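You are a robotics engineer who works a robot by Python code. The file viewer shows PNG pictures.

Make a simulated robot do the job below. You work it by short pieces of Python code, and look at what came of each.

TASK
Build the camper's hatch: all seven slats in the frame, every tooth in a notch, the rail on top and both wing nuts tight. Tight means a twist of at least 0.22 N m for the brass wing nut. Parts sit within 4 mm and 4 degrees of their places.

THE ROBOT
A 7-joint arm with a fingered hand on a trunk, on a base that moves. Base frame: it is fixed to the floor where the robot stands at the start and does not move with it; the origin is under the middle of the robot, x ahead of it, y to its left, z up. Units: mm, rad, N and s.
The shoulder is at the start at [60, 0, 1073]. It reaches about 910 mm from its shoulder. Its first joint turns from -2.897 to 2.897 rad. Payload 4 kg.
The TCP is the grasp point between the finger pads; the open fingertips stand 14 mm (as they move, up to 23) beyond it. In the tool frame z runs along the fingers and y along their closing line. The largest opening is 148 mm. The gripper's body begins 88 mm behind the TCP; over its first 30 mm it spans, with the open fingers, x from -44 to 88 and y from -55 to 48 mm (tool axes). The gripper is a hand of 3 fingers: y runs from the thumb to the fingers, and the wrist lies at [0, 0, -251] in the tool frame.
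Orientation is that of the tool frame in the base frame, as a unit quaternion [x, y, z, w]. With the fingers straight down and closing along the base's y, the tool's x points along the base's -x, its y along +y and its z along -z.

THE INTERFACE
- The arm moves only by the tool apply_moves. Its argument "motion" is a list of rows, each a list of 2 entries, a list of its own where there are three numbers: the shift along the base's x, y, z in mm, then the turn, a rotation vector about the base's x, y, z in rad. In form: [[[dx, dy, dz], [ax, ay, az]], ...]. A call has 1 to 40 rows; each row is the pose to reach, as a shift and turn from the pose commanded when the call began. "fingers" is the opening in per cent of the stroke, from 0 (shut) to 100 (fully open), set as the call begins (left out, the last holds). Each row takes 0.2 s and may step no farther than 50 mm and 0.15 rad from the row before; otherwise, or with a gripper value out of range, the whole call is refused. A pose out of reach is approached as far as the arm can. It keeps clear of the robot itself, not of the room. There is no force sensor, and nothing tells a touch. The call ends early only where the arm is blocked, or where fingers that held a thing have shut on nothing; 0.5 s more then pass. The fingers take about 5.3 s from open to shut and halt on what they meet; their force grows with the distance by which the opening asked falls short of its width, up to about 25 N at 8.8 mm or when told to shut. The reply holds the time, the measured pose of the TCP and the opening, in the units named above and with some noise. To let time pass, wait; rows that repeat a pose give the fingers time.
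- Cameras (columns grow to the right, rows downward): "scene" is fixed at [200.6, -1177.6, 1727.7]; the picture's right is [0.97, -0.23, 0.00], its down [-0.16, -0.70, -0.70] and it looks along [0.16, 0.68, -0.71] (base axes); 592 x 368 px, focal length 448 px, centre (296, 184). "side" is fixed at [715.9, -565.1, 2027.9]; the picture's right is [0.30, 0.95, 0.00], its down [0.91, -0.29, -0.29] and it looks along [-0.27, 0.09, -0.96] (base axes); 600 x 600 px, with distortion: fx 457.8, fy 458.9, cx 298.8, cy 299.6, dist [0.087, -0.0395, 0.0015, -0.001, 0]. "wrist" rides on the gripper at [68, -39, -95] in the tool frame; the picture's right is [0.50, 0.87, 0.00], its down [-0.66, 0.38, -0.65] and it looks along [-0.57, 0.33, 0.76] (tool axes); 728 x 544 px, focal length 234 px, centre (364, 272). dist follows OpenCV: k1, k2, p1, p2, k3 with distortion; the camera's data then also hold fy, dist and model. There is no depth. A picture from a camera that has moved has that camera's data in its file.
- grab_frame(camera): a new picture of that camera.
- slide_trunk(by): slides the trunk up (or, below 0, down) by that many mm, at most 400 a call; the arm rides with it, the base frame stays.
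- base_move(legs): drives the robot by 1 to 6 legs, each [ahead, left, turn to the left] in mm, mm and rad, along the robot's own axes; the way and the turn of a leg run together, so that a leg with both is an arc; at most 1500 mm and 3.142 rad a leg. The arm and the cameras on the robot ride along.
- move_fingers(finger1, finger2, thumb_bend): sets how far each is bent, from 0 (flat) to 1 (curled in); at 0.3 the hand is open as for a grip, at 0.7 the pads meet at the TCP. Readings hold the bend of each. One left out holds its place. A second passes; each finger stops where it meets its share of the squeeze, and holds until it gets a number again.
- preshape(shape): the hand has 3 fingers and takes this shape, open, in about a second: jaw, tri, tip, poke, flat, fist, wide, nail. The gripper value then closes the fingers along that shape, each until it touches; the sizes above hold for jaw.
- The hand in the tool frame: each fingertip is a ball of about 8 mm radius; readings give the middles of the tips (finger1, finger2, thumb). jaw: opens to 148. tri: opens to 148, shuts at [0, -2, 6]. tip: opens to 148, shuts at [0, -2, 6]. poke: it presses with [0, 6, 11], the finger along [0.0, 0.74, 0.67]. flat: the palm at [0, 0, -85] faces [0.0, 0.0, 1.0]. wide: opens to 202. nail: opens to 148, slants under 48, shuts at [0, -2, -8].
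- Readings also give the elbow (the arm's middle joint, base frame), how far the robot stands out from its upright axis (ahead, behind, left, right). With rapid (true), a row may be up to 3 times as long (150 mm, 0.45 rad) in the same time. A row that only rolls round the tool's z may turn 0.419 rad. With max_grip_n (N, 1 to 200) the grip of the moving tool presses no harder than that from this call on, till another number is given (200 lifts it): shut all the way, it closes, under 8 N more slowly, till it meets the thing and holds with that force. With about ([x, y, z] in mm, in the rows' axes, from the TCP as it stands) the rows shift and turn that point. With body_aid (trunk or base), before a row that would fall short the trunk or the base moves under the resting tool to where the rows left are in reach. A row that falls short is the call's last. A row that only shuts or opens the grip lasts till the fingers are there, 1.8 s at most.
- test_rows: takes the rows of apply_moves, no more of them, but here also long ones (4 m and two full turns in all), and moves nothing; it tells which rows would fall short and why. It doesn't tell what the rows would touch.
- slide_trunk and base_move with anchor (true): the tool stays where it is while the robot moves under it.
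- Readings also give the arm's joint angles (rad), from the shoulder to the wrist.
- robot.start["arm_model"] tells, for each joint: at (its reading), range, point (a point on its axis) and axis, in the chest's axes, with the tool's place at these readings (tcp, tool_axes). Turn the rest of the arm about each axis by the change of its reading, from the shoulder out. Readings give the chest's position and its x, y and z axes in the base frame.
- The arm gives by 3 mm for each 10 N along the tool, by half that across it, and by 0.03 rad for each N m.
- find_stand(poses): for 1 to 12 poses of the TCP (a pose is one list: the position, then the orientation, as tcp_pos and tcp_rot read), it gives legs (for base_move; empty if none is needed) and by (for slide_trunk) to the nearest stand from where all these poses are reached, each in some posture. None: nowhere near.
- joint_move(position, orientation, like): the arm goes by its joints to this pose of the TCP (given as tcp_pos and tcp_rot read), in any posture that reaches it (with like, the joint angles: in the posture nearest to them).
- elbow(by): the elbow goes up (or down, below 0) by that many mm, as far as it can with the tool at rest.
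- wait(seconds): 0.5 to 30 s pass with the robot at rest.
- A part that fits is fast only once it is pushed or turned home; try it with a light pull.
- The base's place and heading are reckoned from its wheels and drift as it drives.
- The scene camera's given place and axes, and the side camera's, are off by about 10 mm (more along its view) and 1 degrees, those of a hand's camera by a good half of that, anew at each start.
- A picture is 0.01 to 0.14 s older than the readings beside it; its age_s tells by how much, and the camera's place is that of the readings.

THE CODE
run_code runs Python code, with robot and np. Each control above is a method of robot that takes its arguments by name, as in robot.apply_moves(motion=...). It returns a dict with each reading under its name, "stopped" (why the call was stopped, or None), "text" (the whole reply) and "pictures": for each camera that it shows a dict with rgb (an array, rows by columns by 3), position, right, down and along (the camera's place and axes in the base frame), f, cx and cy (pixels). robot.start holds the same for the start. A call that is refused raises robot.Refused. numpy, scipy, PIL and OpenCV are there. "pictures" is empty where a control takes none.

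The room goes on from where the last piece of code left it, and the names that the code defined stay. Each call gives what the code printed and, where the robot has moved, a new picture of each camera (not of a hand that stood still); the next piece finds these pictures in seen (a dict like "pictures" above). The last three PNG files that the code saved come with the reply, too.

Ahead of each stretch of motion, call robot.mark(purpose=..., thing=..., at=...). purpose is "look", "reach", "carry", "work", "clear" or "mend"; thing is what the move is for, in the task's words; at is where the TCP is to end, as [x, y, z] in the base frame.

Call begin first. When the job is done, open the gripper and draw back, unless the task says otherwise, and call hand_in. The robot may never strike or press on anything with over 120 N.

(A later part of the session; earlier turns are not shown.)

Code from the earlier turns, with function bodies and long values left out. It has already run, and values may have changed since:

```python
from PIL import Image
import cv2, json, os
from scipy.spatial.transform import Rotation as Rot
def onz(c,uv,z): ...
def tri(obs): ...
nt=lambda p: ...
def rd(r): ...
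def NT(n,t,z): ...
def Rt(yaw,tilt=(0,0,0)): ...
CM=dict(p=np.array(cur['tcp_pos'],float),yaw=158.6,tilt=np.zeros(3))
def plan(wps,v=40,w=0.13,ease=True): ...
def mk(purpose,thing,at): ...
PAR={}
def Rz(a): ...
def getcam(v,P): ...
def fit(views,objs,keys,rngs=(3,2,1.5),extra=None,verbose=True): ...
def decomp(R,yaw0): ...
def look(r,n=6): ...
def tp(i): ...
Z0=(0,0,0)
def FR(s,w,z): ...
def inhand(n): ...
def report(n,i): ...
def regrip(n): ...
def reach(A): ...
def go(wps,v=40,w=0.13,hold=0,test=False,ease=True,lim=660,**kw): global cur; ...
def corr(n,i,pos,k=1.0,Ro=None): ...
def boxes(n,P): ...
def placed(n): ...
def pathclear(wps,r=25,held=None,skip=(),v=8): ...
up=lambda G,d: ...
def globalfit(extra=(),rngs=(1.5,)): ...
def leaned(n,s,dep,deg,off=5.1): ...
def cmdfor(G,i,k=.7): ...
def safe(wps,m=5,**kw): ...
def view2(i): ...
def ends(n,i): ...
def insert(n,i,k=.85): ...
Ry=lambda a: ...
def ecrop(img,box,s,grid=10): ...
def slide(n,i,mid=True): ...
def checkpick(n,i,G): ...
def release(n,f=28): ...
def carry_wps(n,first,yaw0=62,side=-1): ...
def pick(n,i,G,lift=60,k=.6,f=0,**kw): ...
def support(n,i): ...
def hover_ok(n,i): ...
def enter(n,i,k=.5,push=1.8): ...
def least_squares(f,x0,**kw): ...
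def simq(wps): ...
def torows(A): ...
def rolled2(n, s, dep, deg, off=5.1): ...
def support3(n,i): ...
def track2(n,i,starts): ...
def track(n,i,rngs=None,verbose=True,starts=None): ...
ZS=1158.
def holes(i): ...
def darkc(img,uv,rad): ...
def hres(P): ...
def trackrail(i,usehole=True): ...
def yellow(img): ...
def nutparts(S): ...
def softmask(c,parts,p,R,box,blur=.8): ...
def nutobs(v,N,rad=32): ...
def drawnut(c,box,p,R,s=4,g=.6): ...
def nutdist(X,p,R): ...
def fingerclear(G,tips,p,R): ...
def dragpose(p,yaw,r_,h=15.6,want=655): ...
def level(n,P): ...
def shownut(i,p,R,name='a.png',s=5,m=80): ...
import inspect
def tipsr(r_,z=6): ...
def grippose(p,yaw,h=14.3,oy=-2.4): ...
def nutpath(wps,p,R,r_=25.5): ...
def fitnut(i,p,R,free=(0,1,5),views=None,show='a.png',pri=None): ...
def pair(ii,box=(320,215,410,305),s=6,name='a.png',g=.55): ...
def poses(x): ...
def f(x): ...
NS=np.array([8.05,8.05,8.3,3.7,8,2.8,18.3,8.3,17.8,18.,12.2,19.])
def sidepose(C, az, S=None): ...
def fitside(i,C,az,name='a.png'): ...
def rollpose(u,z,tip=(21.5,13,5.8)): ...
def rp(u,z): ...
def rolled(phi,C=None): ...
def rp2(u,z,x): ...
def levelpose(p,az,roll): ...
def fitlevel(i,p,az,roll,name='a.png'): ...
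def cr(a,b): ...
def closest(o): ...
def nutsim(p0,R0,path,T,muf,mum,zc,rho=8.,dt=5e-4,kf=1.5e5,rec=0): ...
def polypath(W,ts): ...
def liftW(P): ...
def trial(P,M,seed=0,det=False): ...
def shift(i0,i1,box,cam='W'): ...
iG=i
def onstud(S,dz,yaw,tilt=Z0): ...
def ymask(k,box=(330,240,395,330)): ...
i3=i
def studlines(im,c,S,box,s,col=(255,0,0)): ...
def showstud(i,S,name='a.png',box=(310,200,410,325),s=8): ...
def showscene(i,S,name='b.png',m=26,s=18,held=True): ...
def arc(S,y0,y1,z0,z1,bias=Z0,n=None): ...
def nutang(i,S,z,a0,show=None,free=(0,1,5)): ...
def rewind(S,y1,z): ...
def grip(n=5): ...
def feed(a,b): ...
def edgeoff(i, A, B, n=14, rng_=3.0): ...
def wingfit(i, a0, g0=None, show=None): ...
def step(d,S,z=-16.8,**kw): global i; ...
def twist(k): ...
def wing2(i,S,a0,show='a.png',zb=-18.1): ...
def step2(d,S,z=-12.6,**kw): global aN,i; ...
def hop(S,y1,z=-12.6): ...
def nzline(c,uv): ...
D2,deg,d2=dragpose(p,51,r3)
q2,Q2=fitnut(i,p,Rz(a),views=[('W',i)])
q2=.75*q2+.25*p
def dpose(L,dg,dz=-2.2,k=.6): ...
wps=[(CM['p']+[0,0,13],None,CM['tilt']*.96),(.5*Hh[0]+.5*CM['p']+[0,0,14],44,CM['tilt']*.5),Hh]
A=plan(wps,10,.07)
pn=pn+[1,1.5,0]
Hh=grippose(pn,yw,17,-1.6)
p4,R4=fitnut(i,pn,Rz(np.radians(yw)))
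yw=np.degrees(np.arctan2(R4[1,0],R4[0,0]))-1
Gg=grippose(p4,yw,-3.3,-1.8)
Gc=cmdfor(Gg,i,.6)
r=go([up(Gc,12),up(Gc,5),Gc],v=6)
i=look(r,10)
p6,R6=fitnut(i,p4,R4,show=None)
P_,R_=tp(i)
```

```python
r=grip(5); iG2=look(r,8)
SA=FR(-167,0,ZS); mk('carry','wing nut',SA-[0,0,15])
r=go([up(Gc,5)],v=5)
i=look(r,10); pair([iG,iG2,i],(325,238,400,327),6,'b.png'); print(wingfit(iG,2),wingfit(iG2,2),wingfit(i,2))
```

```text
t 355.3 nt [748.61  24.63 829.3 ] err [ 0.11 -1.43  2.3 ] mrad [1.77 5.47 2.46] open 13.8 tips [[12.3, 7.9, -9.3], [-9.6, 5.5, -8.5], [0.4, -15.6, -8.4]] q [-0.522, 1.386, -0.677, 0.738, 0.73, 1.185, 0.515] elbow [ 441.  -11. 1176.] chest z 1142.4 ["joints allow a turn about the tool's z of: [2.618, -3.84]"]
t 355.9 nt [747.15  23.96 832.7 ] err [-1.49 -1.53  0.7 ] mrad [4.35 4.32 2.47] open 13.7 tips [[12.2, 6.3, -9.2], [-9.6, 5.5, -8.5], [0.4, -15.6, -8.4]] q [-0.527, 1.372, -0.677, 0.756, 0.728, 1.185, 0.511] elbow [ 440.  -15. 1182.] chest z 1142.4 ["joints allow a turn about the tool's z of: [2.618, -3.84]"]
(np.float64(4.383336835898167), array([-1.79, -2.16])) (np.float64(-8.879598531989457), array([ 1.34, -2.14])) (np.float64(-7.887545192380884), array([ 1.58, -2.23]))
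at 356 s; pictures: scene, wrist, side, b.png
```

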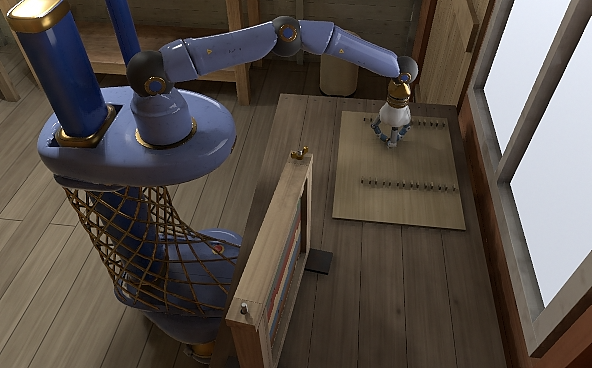

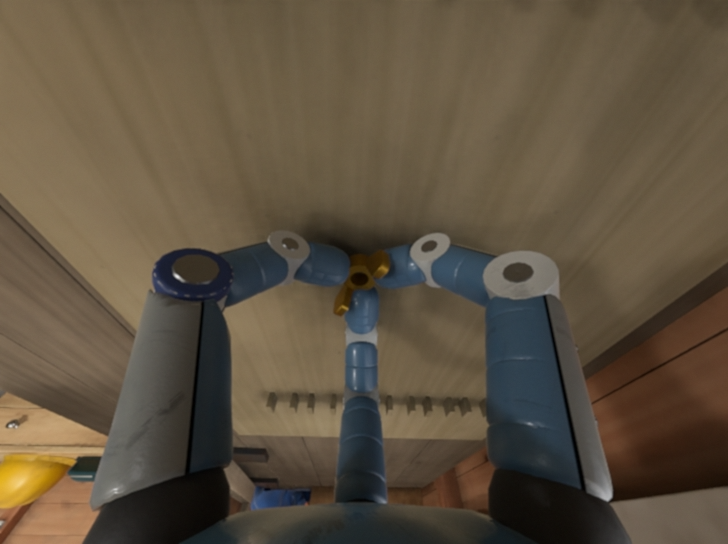

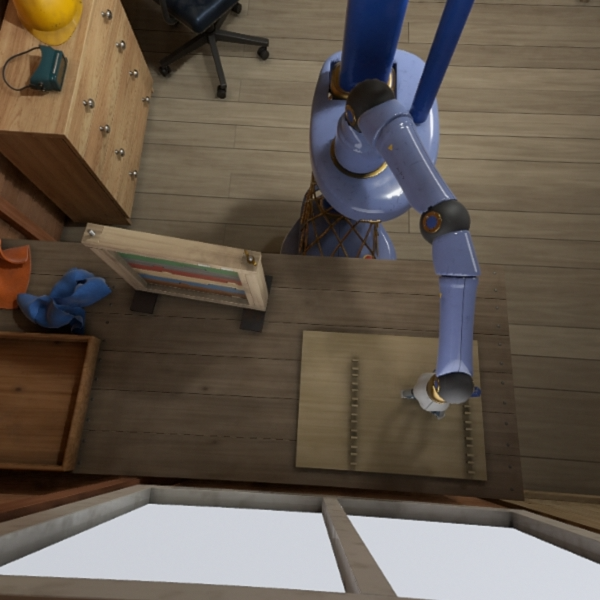

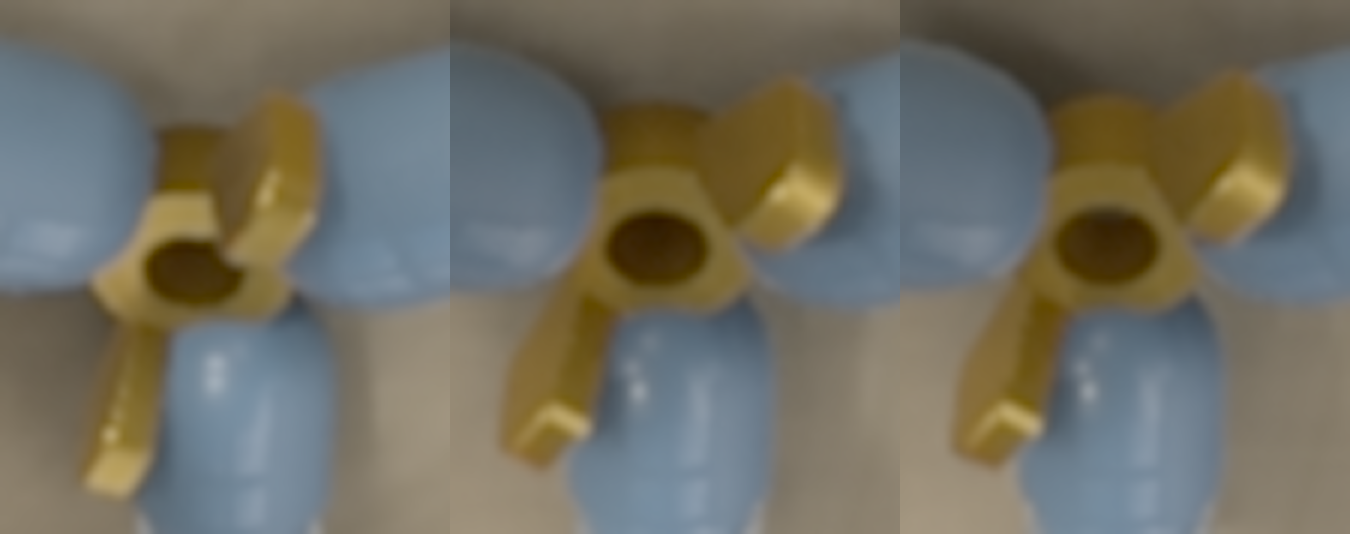

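```python
j1=i; n_,t_,_=nt(Gc[0])
r=go([up(Gc,22),(NT(n_-35,t_-15,872),46,Z0)],v=9)
i=look(r,10); j2=i; pair([iG2,j1,i],(325,238,400,327),6,'b.png'); print(wingfit(j1,-8),wingfit(i,-8))
print(robot.find_stand(poses=[list(SA+[0,0,25])+list(Rot.from_matrix(Rt(y,Z0)).as_quat()) for y in (150,20,-130)]))
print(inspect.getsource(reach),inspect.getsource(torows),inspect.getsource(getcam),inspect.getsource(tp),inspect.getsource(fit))
```

```text
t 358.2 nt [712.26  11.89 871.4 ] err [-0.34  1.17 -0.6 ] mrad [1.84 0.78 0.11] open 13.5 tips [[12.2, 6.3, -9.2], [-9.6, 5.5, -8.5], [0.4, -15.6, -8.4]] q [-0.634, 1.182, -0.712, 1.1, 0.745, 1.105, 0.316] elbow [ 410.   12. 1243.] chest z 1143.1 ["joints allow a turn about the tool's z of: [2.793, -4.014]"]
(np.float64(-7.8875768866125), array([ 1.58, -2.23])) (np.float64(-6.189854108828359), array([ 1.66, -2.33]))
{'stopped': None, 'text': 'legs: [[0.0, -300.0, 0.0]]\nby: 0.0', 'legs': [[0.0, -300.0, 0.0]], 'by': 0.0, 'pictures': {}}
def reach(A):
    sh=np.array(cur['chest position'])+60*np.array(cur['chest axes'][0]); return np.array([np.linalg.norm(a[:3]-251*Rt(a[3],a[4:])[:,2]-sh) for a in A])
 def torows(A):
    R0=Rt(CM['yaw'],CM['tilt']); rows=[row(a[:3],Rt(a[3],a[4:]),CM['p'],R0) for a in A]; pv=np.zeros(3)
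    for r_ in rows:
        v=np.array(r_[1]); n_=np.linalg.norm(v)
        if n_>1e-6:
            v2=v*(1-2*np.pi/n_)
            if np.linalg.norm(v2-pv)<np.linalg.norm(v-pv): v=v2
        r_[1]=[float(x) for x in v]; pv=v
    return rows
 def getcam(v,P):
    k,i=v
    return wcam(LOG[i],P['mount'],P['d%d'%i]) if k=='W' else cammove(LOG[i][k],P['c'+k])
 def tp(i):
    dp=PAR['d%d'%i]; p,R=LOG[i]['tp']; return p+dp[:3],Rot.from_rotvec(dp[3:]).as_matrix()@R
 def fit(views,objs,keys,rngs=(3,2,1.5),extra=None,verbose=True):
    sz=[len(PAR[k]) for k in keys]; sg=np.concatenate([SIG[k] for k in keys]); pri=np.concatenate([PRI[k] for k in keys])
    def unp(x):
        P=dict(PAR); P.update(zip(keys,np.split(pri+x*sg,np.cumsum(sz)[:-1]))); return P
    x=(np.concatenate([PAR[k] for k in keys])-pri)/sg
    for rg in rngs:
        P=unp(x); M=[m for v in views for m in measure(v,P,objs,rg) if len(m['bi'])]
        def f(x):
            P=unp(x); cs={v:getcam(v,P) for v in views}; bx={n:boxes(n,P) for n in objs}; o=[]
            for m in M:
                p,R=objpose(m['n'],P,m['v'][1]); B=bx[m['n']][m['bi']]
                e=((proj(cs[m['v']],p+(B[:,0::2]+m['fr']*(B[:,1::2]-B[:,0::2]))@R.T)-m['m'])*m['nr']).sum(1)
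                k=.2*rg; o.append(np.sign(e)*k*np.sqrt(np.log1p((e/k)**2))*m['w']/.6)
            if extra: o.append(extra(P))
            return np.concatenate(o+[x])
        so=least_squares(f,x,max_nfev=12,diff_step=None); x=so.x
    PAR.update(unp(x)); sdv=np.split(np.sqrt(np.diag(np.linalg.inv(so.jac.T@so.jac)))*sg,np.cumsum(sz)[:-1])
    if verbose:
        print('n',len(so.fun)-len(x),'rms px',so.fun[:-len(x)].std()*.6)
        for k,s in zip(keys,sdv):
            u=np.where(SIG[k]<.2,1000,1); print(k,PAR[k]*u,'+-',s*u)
at 358 s; pictures: scene, wrist, side, b.png
```

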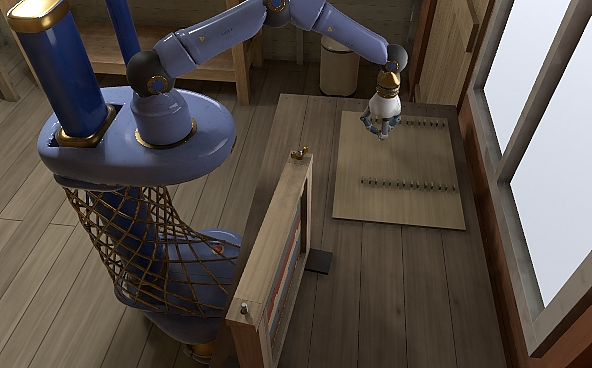

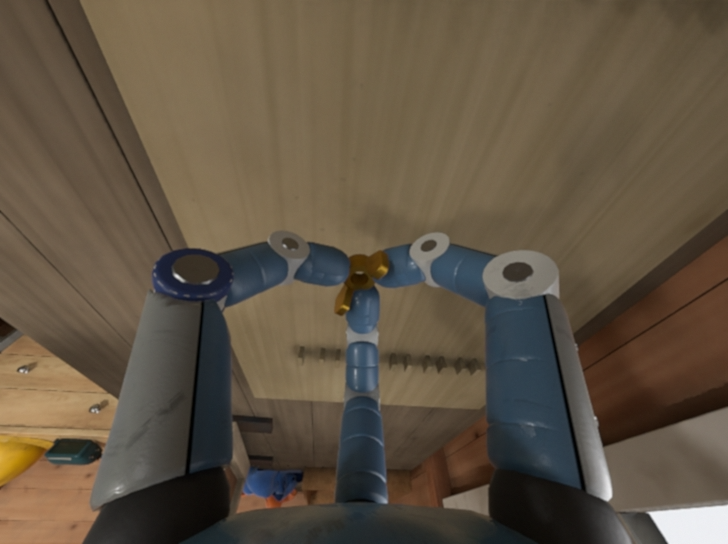

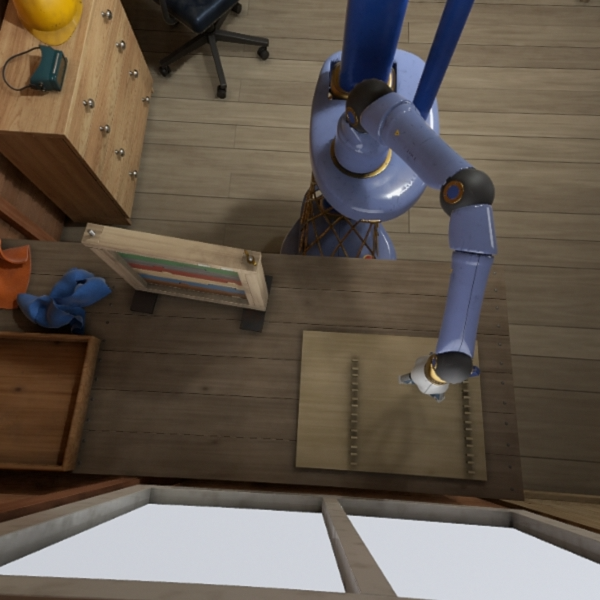

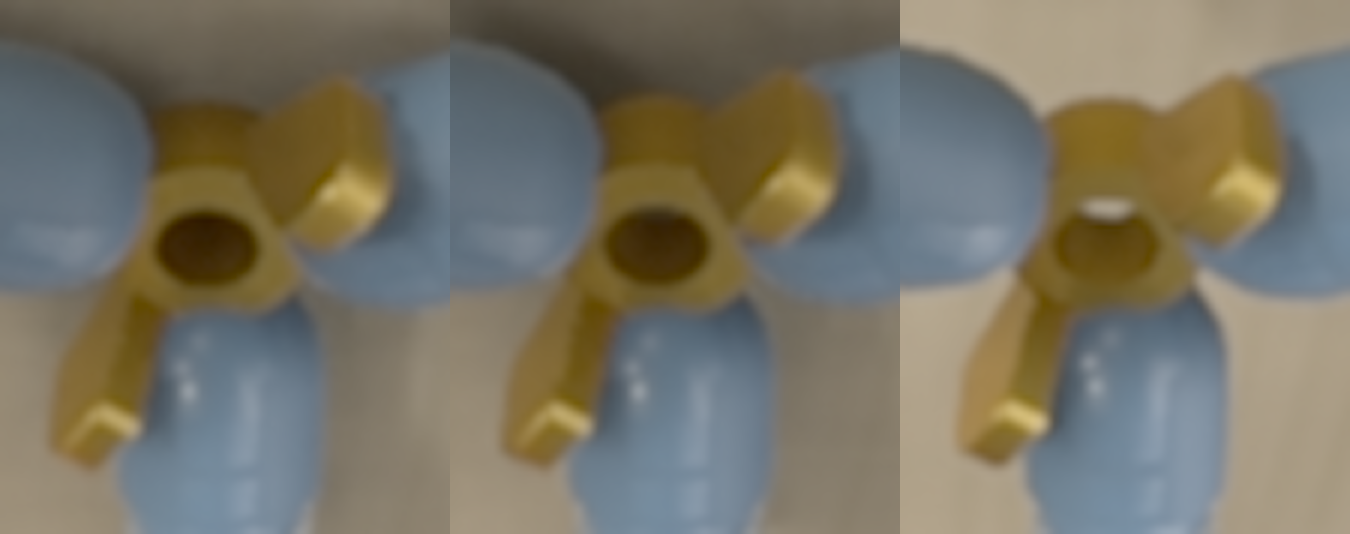

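```python
e_p=CM['p']-tp(i)[0]; y_,t__=decomp(tp(i)[1],CM['yaw']); e_y=CM['yaw']-y_; e_t=CM['tilt']-t__
mk('carry','wing nut',SA-[0,0,15])
r=robot.base_move(legs=[[0,-190,0]]); print(r['text'])
i=look(r,10); j3=i; P_,R_=tp(i); y_,t__=decomp(R_,CM['yaw']); print(e_p,e_y,e_t,y_,t__)
CM.update(p=P_+.5*e_p,yaw=y_+.5*e_y,tilt=t__+.5*e_t); SH=np.array(cur['chest position'])+60*np.array(cur['chest axes'][0]); print(nt(SH),nt(P_))
pair([j1,j2,i],(325,238,400,327),6,'b.png'); print(wingfit(i,-8))
```

```text
time: 360.0
tcp_pos: [602.7, -419.9, 872.7]
tcp_rot: [0.921, 0.388, -0.001, -0.003]
opening: 13.5
shape: nail
bend: [0.72, 0.73, 0.59]
fingertips: [[12.2, 6.3, -9.2], [-9.6, 5.5, -8.5], [0.4, -15.6, -8.4]]
joint angles: [-0.634, 1.182, -0.714, 1.098, 0.745, 1.107, 0.318]
elbow: [321.7, -308.4, 1245.4]
trunk travel left (down, up): [-579.0, 11.0]
robot x, y, heading: [-50.2, -348.1, -0.378]
stands out: [695.0, 327.0, 342.0, 318.0]
chest position: [-51.1, -347.1, 1142.7]
chest axes: [[0.9299, -0.3679, -0.0001], [0.3679, 0.9299, 0.0002], [0.0, -0.0002, 1.0]]
[ 0.75 -0.93  0.02] -0.01859065200352461 [-0. -0.  0.] 45.78257682694863 [0. 0. 0.]
[ 135.43 -343.47 1142.69] [ 711.96 -179.02  872.61]
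(np.float64(-5.718241682000564), array([ 1.63, -2.31]))
at 360 s; pictures: scene, wrist, side, b.png
```

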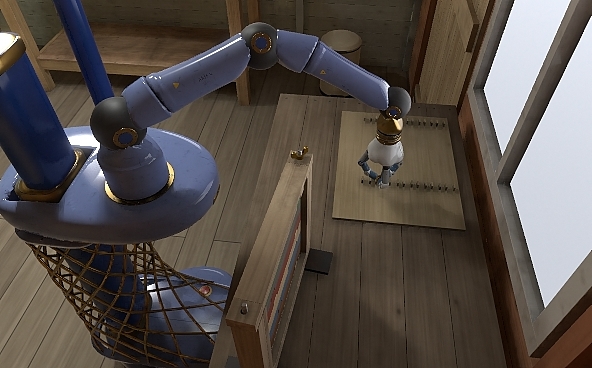

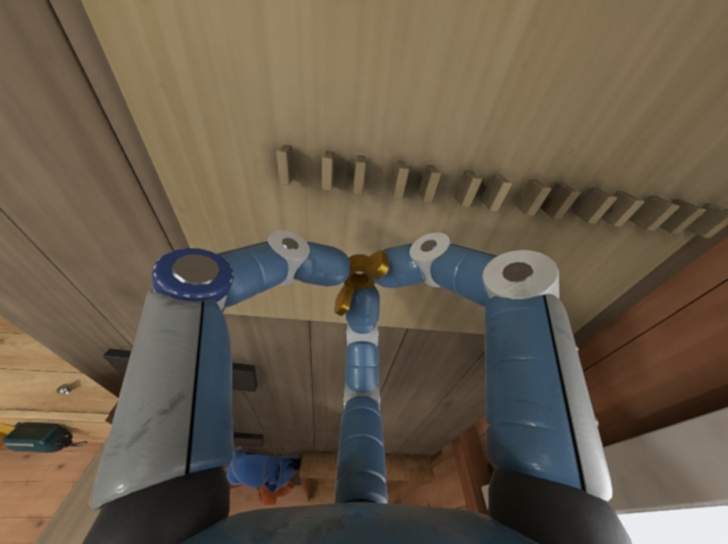

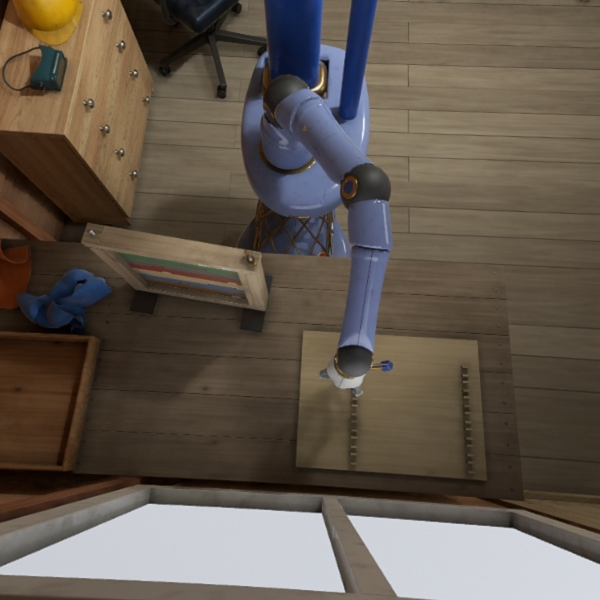

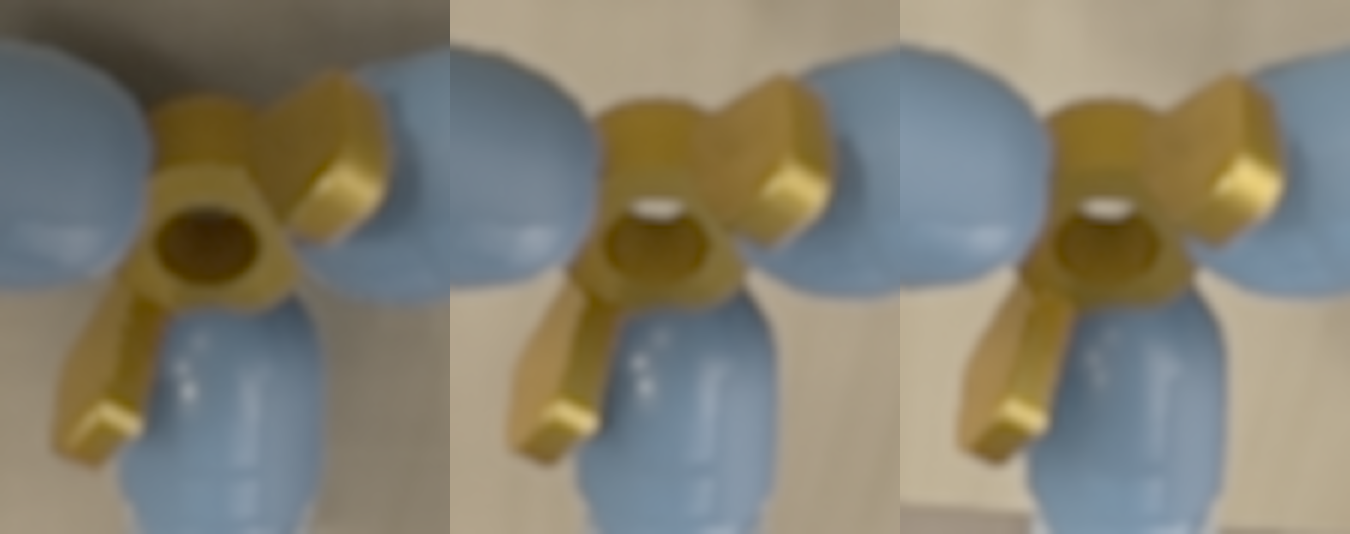

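```python
def inhand6(i,g0,a0,show=None):
    P_,R_=tp(i); c=getcam(('W',i),PAR); box=(322,238,400,332); rgb=c['rgb'][box[1]:box[3],box[0]:box[2]]; L=(rgb/255)**2.2; s_=(np.minimum(L[...,0],L[...,1]*1.9)-L[...,2])/(L[...,0]+L[...,2]+.004); y=np.clip((s_-.5)/.25,0,1)
    w=1.-cv2.dilate((rgb[...,2]>rgb[...,0]*.93).astype(np.uint8),np.ones((4,4),np.uint8)); parts=nutparts(NS); G0=Rt(0,Z0).T@Rz(np.radians(a0))
    loc=lambda x:(g0+x[:3],Rot.from_rotvec(x[3:]/20).as_matrix()@G0); pose=lambda x:(P_+R_@loc(x)[0],R_@loc(x)[1])
    s=least_squares(lambda x:np.r_[((softmask(c,parts,*pose(x),box)-y)*w).ravel(),x[2]*8],np.zeros(6)); g,G=loc(s.x); print(i,g,'axis in tool',G[:,2],round(s.cost,1))
    return g,G,drawnut(c,(325,238,400,327),*pose(s.x),6,.6)
res=[inhand6(k,np.array(g),a_) for k,g,a_ in ((iG2-1,[0,-2,-2.4],0),(iG2,[1.4,-2.2,-2.2],-8),(j3,[1.4,-2.2,-2.],-6),(i3,[-1,-2.2,-2.4],2))]
Image.fromarray(np.hstack([x[2] for x in res])).save('a.png')
```

```text
118 [-0.63 -1.18 -2.31] axis in tool [ 0.05 -0.04 -1.  ] 252.4
119 [-6.53  0.15 -2.17] axis in tool [ 0.52  0.04 -0.86] 160.3
122 [ 1.22 -2.47 -2.01] axis in tool [ 0.04  0.01 -1.  ] 88.5
84 [-1.   -2.38 -2.4 ] axis in tool [ 0.03 -0.01 -1.  ] 45.1
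at 360 s; pictures: a.png
```

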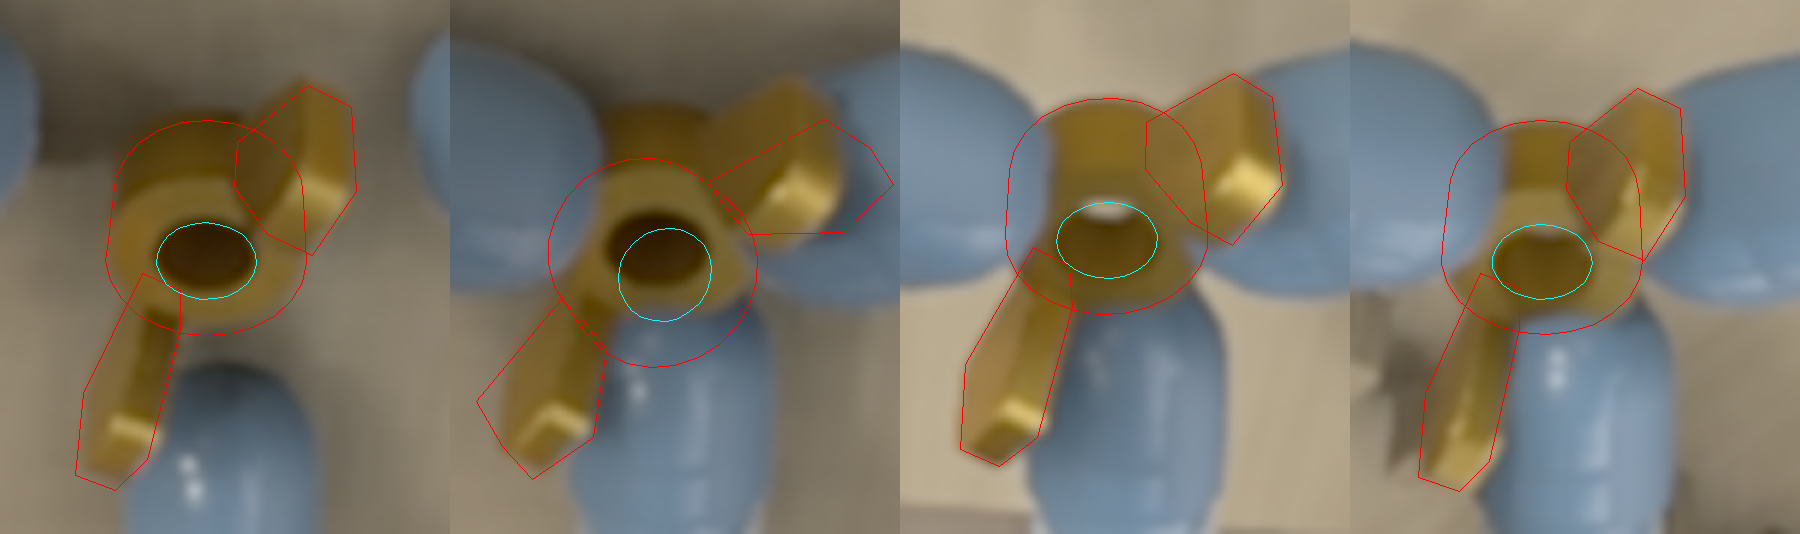

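```python
gp,gR=res[2][0],res[2][1]
wps=[(NT(700,-215,975),52,Z0),(NT(655,-370,1165),70,Z0),(NT(570,-590,1222),90,Z0),(NT(497,-705,1205),101,Z0),onstud(SA,24,105)]
safe(wps,r=45); print(simq(wps)[::12])
r=go(wps,v=38)
i=look(r,14); iA1=i; showstud(i,SA); showscene(i,SA)
```

```text
clear {'stud-1': (32.7, 0.99), 'rail': (26.3, 1.0)} reach 599.7
22 reach 599.0 every row is in reach
fingertips at the last pose, as now bent (base frame): [[195.0, -840.0, 1189.0], [200.0, -861.0, 1189.0], [176.0, -858.0, 1189.0]]
[[-0.64  1.16 -0.72  1.11  0.74  1.11  0.3 ]
 [-0.63  0.93 -0.78  1.22  0.64  1.23  0.13]
 [-0.57  0.75 -0.82  1.22  0.53  1.38 -0.08]
 [-0.44  0.62 -0.84  1.19  0.45  1.51 -0.36]
 [-0.23  0.55 -0.84  1.17  0.4   1.59 -0.73]
 [ 0.02  0.54 -0.83  1.12  0.39  1.63 -1.12]
 [ 0.28  0.56 -0.8   1.12  0.39  1.61 -1.52]]
t 365.1 nt [ 482.66 -729.48 1179.7 ] err [ 0.82  1.24 -0.29] mrad [-0.74  5.61  4.8 ] open 13.0 tips [[11.9, 6.4, -7.4], [-9.9, 7.3, -7.8], [0.2, -14.7, -9.2]] q [0.389, 0.595, -0.761, 1.15, 0.393, 1.538, -1.712] elbow [ 319. -448. 1408.] chest z 1143.9 ["joints allow a turn about the tool's z of: [5.061, -1.396]"]
nut-stud [ 0.45  1.03 24.06] stud px [[358.31 241.39]]
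at 365 s; pictures: scene, wrist, side, a.png, b.png
```

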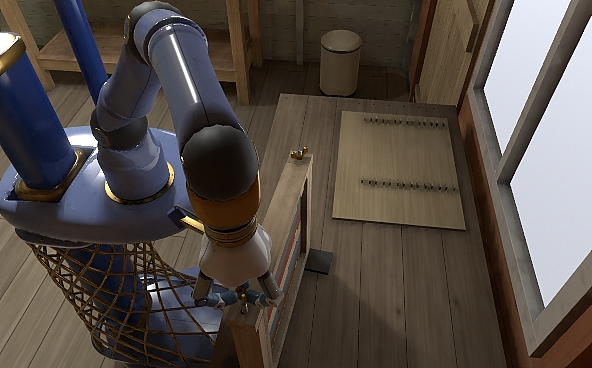

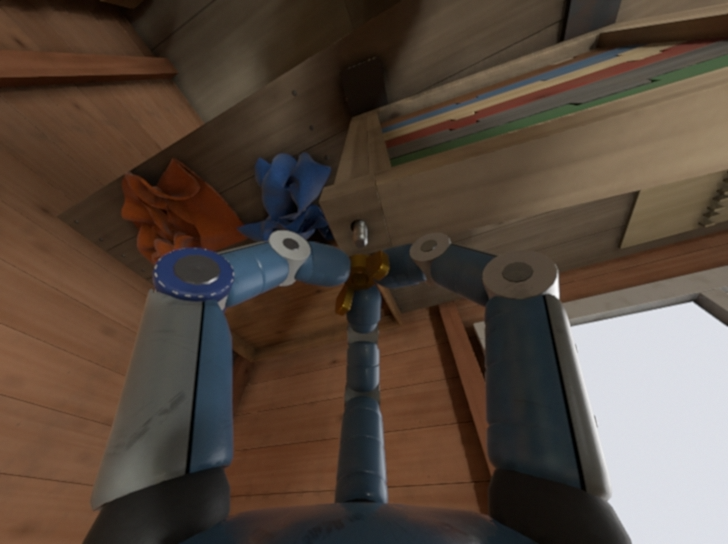

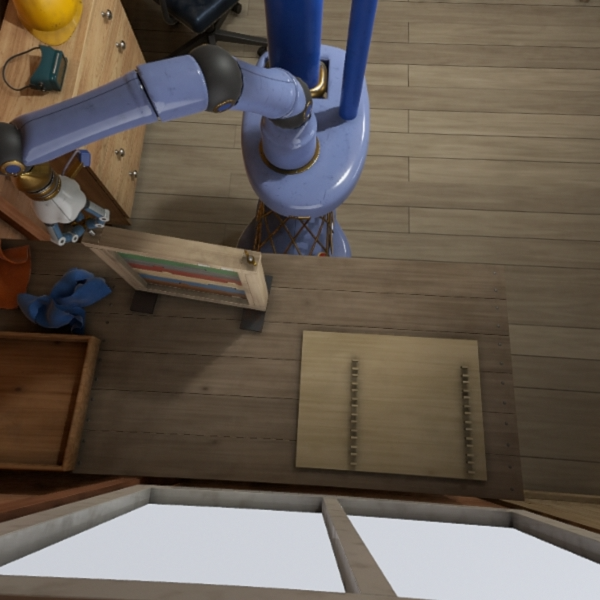

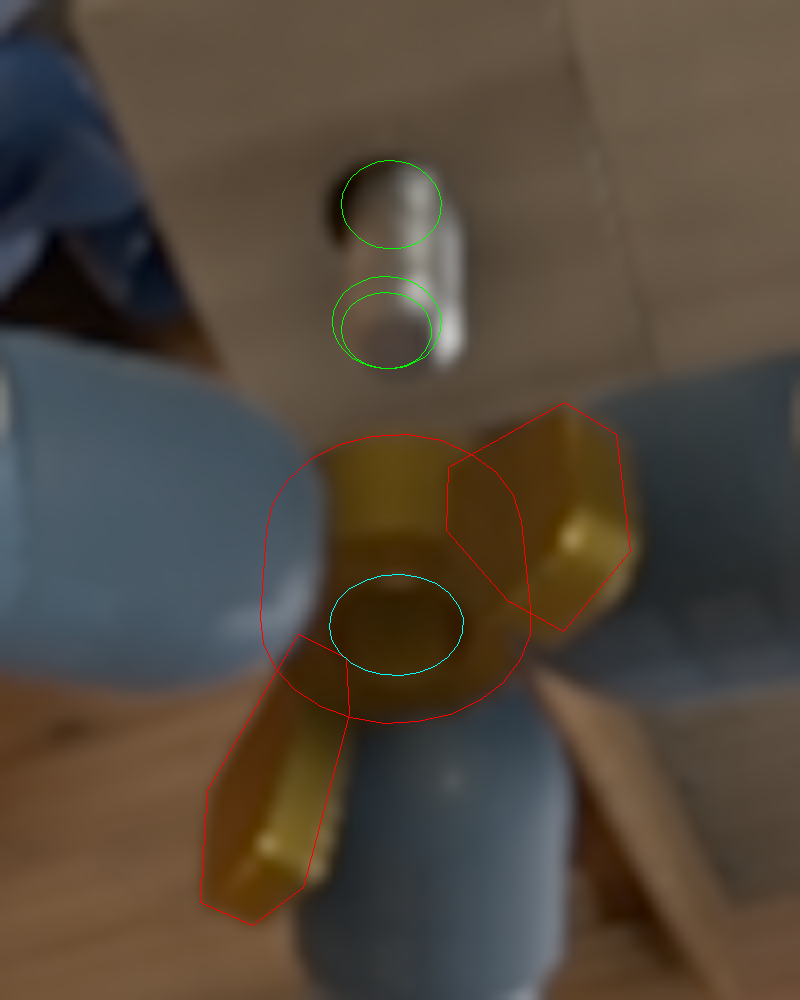

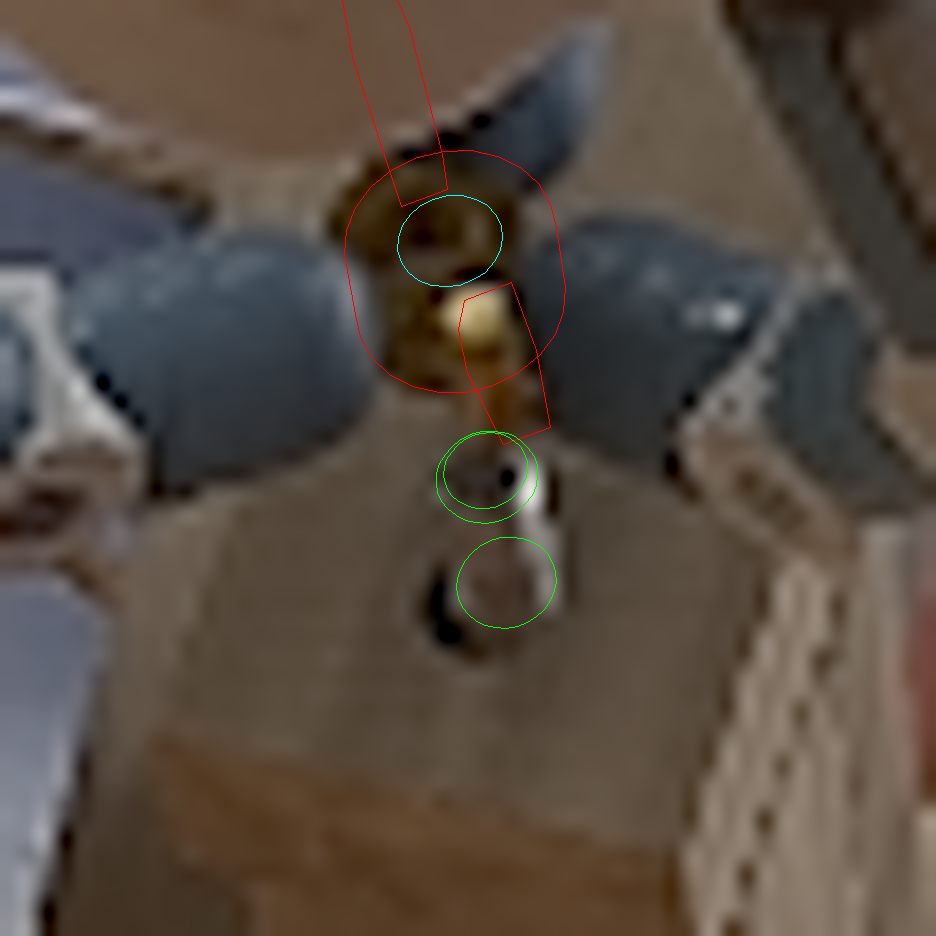

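```python
S1=onz(getcam(('W',iA1),PAR),(360.2,243.1),ZS); print(S1-SA)
r=go([cmdfor(onstud(S1,20,173),i,.6)],w=.145)
i=look(r,14); iA2=i; showstud(i,S1); showscene(i,S1); pair([j3,iA1,i],(335,235,395,325),7,'c.png')
```

```text
[ 1.61 -0.06  0.  ]
t 367.6 nt [ 480.97 -728.41 1174.3 ] err [-0.54  0.67 -1.67] mrad [ 1.02  2.51 -3.88] open 13.6 tips [[12.4, 7.9, -8.8], [-10.2, 5.0, -8.7], [-0.2, -15.8, -7.8]] q [0.51, 0.541, -0.527, 1.171, 0.264, 1.496, -2.813] elbow [ 298. -459. 1414.] chest z 1144.3 ["joints allow a turn about the tool's z of: [6.283, -0.175]"]
nut-stud [-0.72  0.35 19.43] stud px [[358.71 246.01]]
at 368 s; pictures: scene, wrist, side, a.png, b.png, c.png
```

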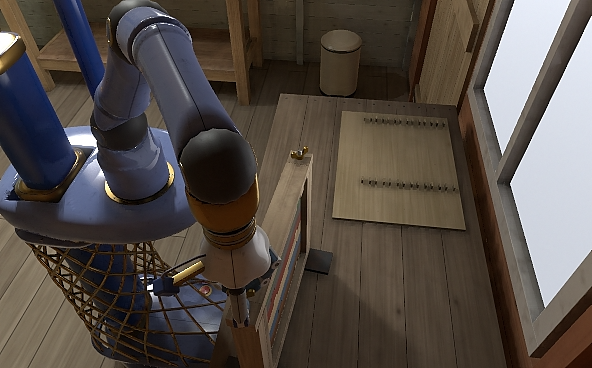

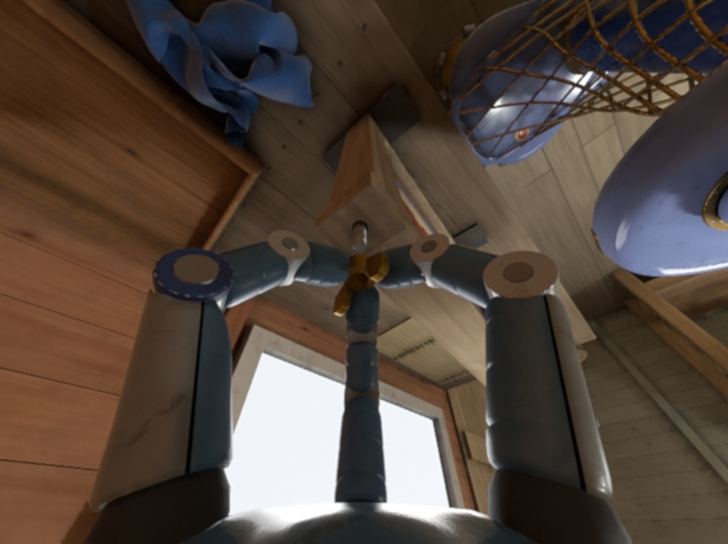

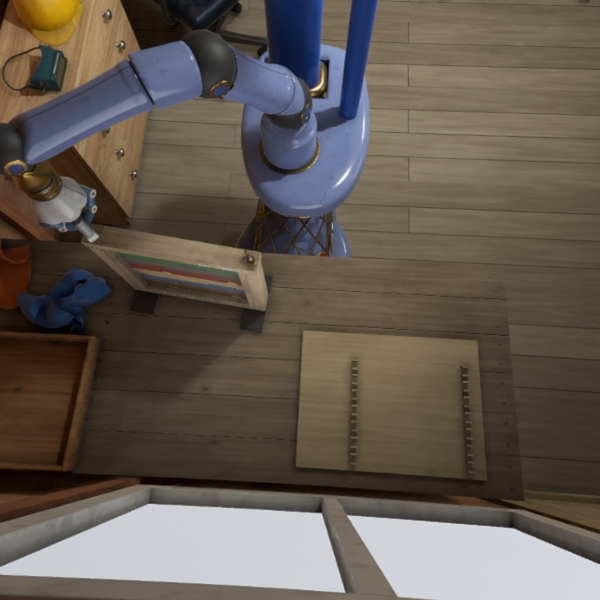

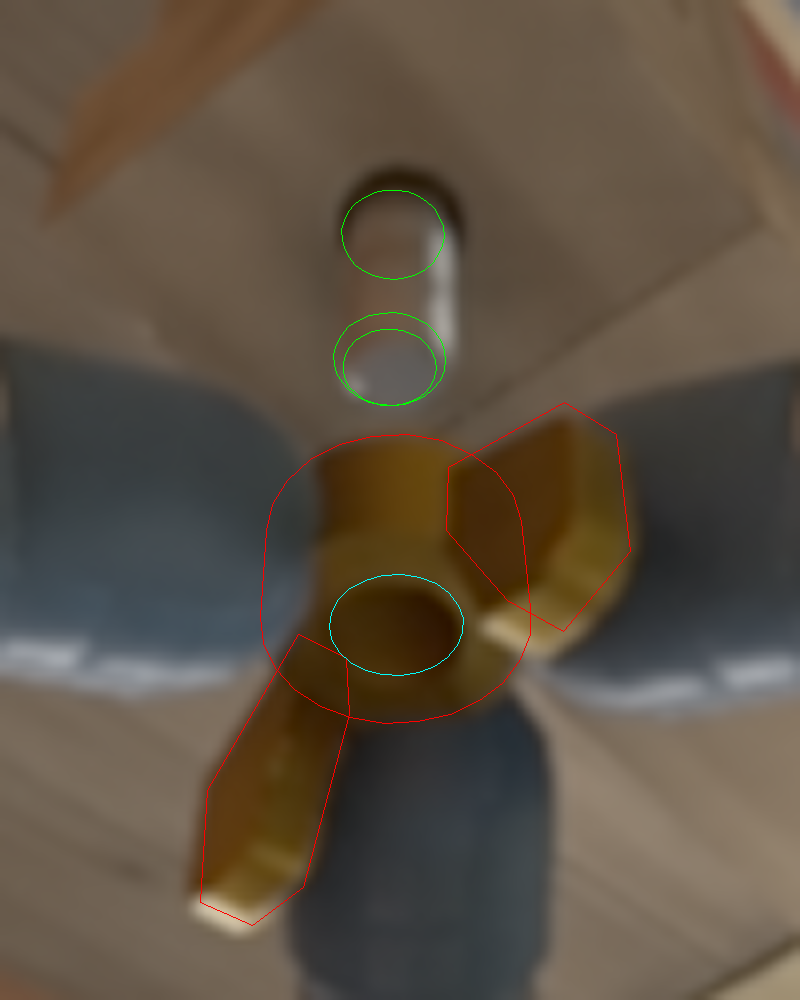

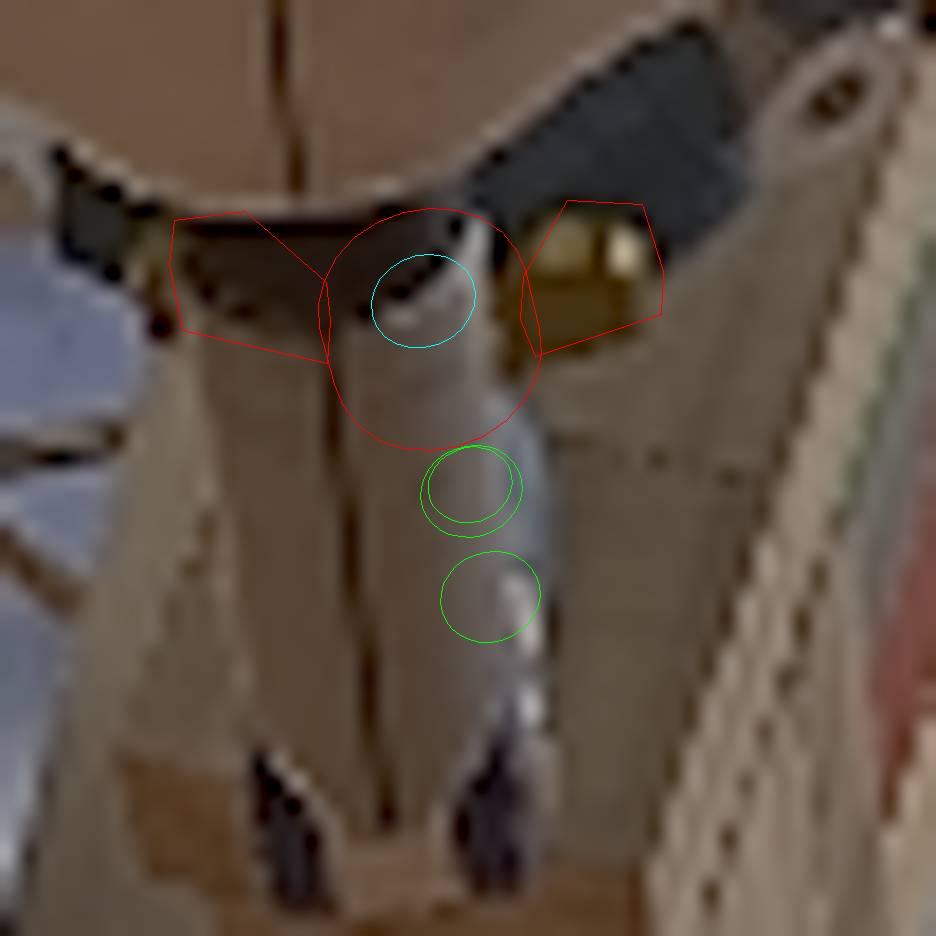

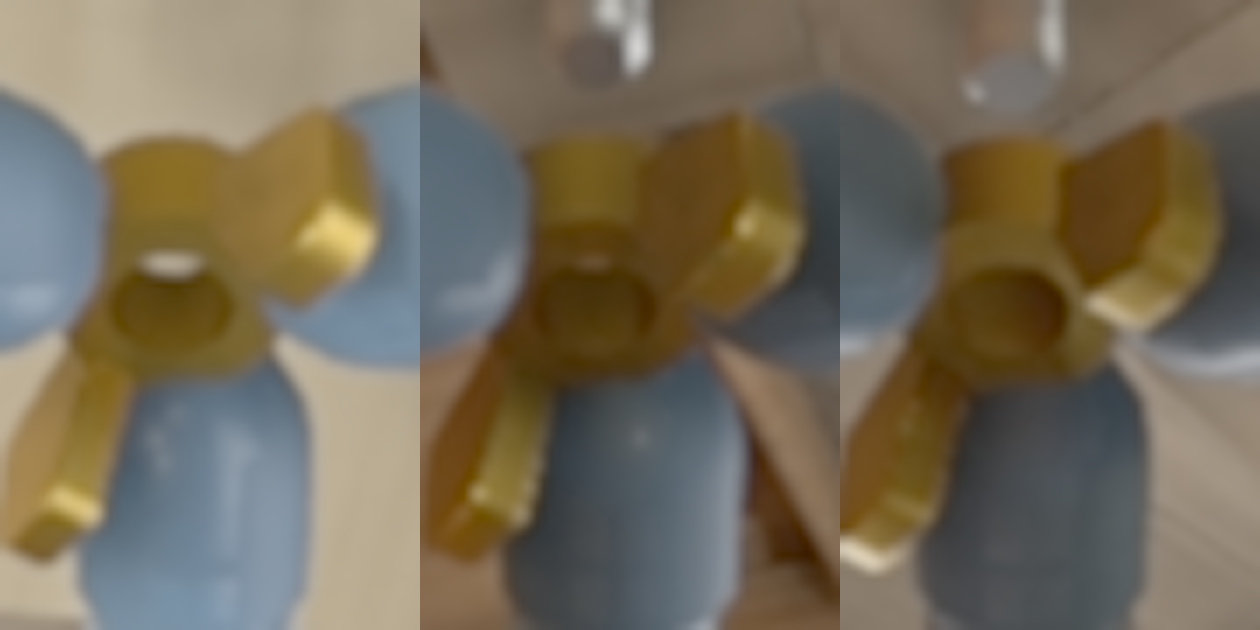

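```python
c=getcam(('W',i),PAR); S2=onz(c,(359.6,247.1),ZS); print(S1-SA,S2-SA,tri([(c,(359.6,247.1)),(getcam(('W',iA1),PAR),(360.2,243.1))])[0]-SA)
SAm=.7*S2+.3*S1; gp=np.array([1.2,-2.55,-2.05]); gR=Rt(0,Z0).T@Rz(np.radians(-7))
r=go([cmdfor(onstud(SAm,8,173),i,.7),cmdfor(onstud(SAm,-2.5,173),i,.7)],v=5)
i=look(r,14); iA3=i; showstud(i,SAm); pair([iA2,i],(335,235,395,325),8,'c.png')
```

```text
[ 1.61 -0.06  0.  ] [2.1  0.69 0.  ] [1.23 0.42 1.1 ]
t 369.4 nt [ 482.27 -727.6  1154.3 ] err [0.05 0.42 0.48] mrad [ 3.13  0.99 -0.26] open 13.5 tips [[12.4, 7.9, -8.8], [-9.6, 5.5, -8.1], [-0.2, -15.6, -8.9]] q [0.504, 0.543, -0.517, 1.234, 0.262, 1.431, -2.822] elbow [ 300. -456. 1416.] chest z 1144.2 ["joints allow a turn about the tool's z of: [6.283, -0.175]"]
nut-stud [ 0.07 -0.65 -1.56] stud px [[360.4  269.71]]
at 369 s; pictures: scene, wrist, side, a.png, c.png
```

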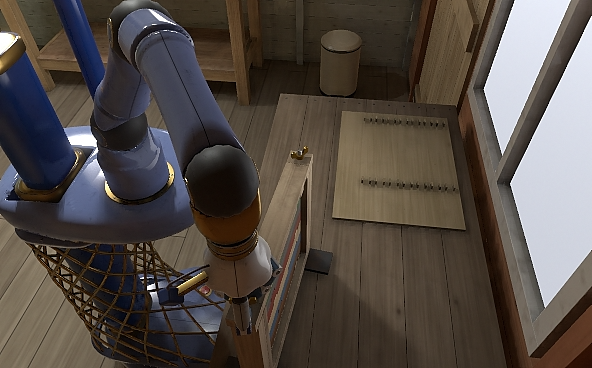

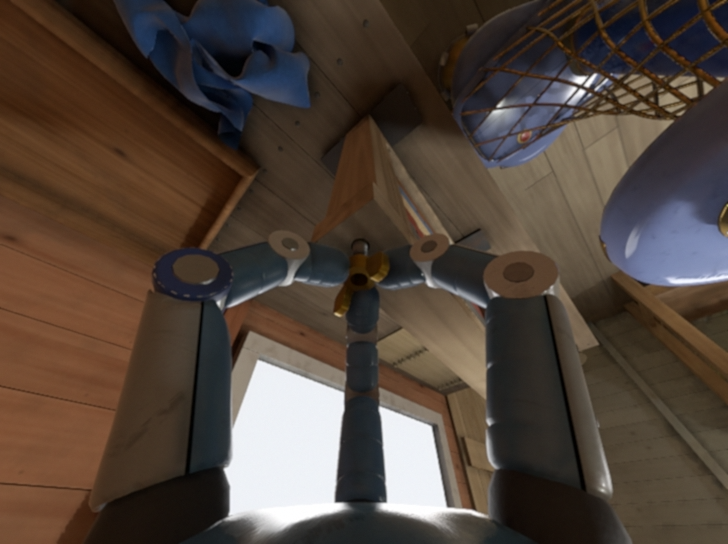

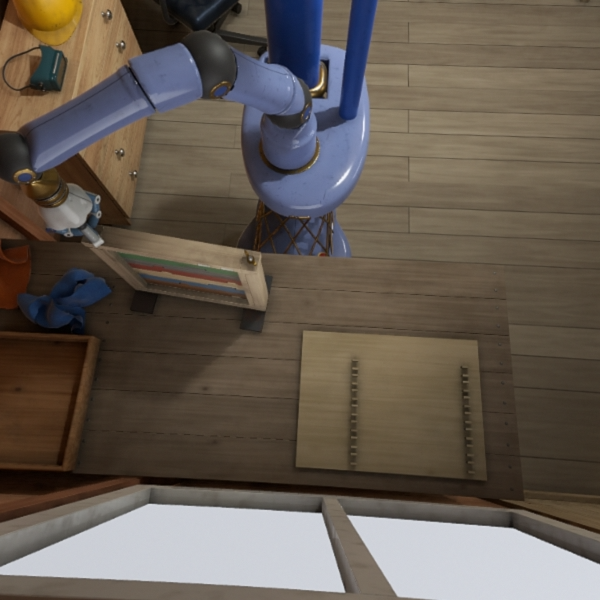

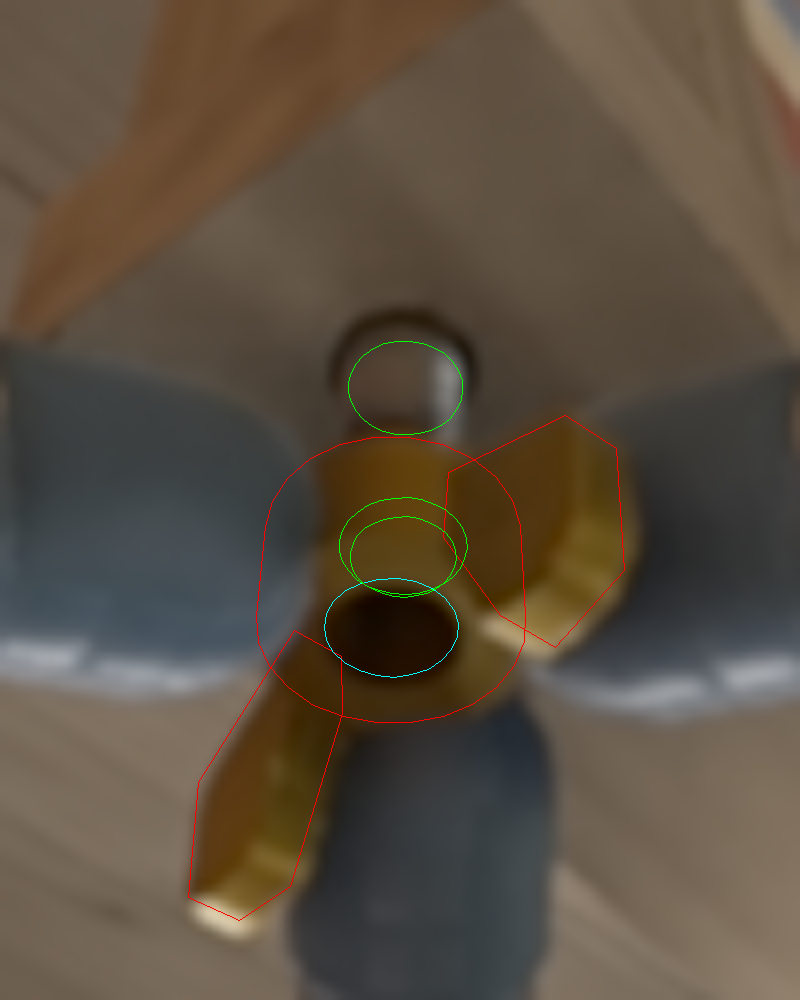

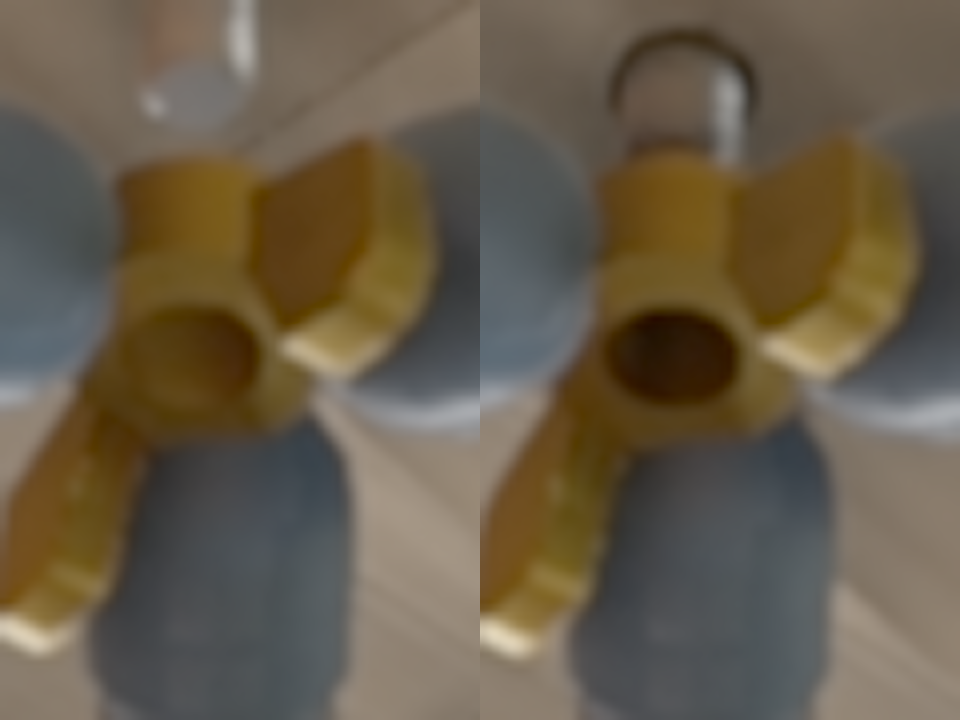

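```python
SAm=SAm+[-.35,0,0]; bias=np.array([0,.4,-.3])
r=go(arc(SAm,173,165,-2.5,-6.5,bias),v=2,w=.14)
i=look(r,14); iA4=i; showstud(i,SAm); pair([iA3,i],(335,235,395,325),8,'c.png')
```

```text
t 370.6 nt [ 482.58 -726.73 1149.9 ] err [0.99 0.27 0.75] mrad [-0.26 -1.98 -1.06] open 14.1 tips [[12.0, 7.3, -8.9], [-9.6, 5.5, -8.1], [-0.2, -15.6, -8.9]] q [0.485, 0.539, -0.539, 1.26, 0.272, 1.412, -2.69] elbow [ 301. -456. 1416.] chest z 1144.3 ["joints allow a turn about the tool's z of: [6.109, -0.349]"]
nut-stud [ 0.14  1.18 -6.14] stud px [[356.67 274.9 ]]
at 371 s; pictures: scene, wrist, side, a.png, c.png
```

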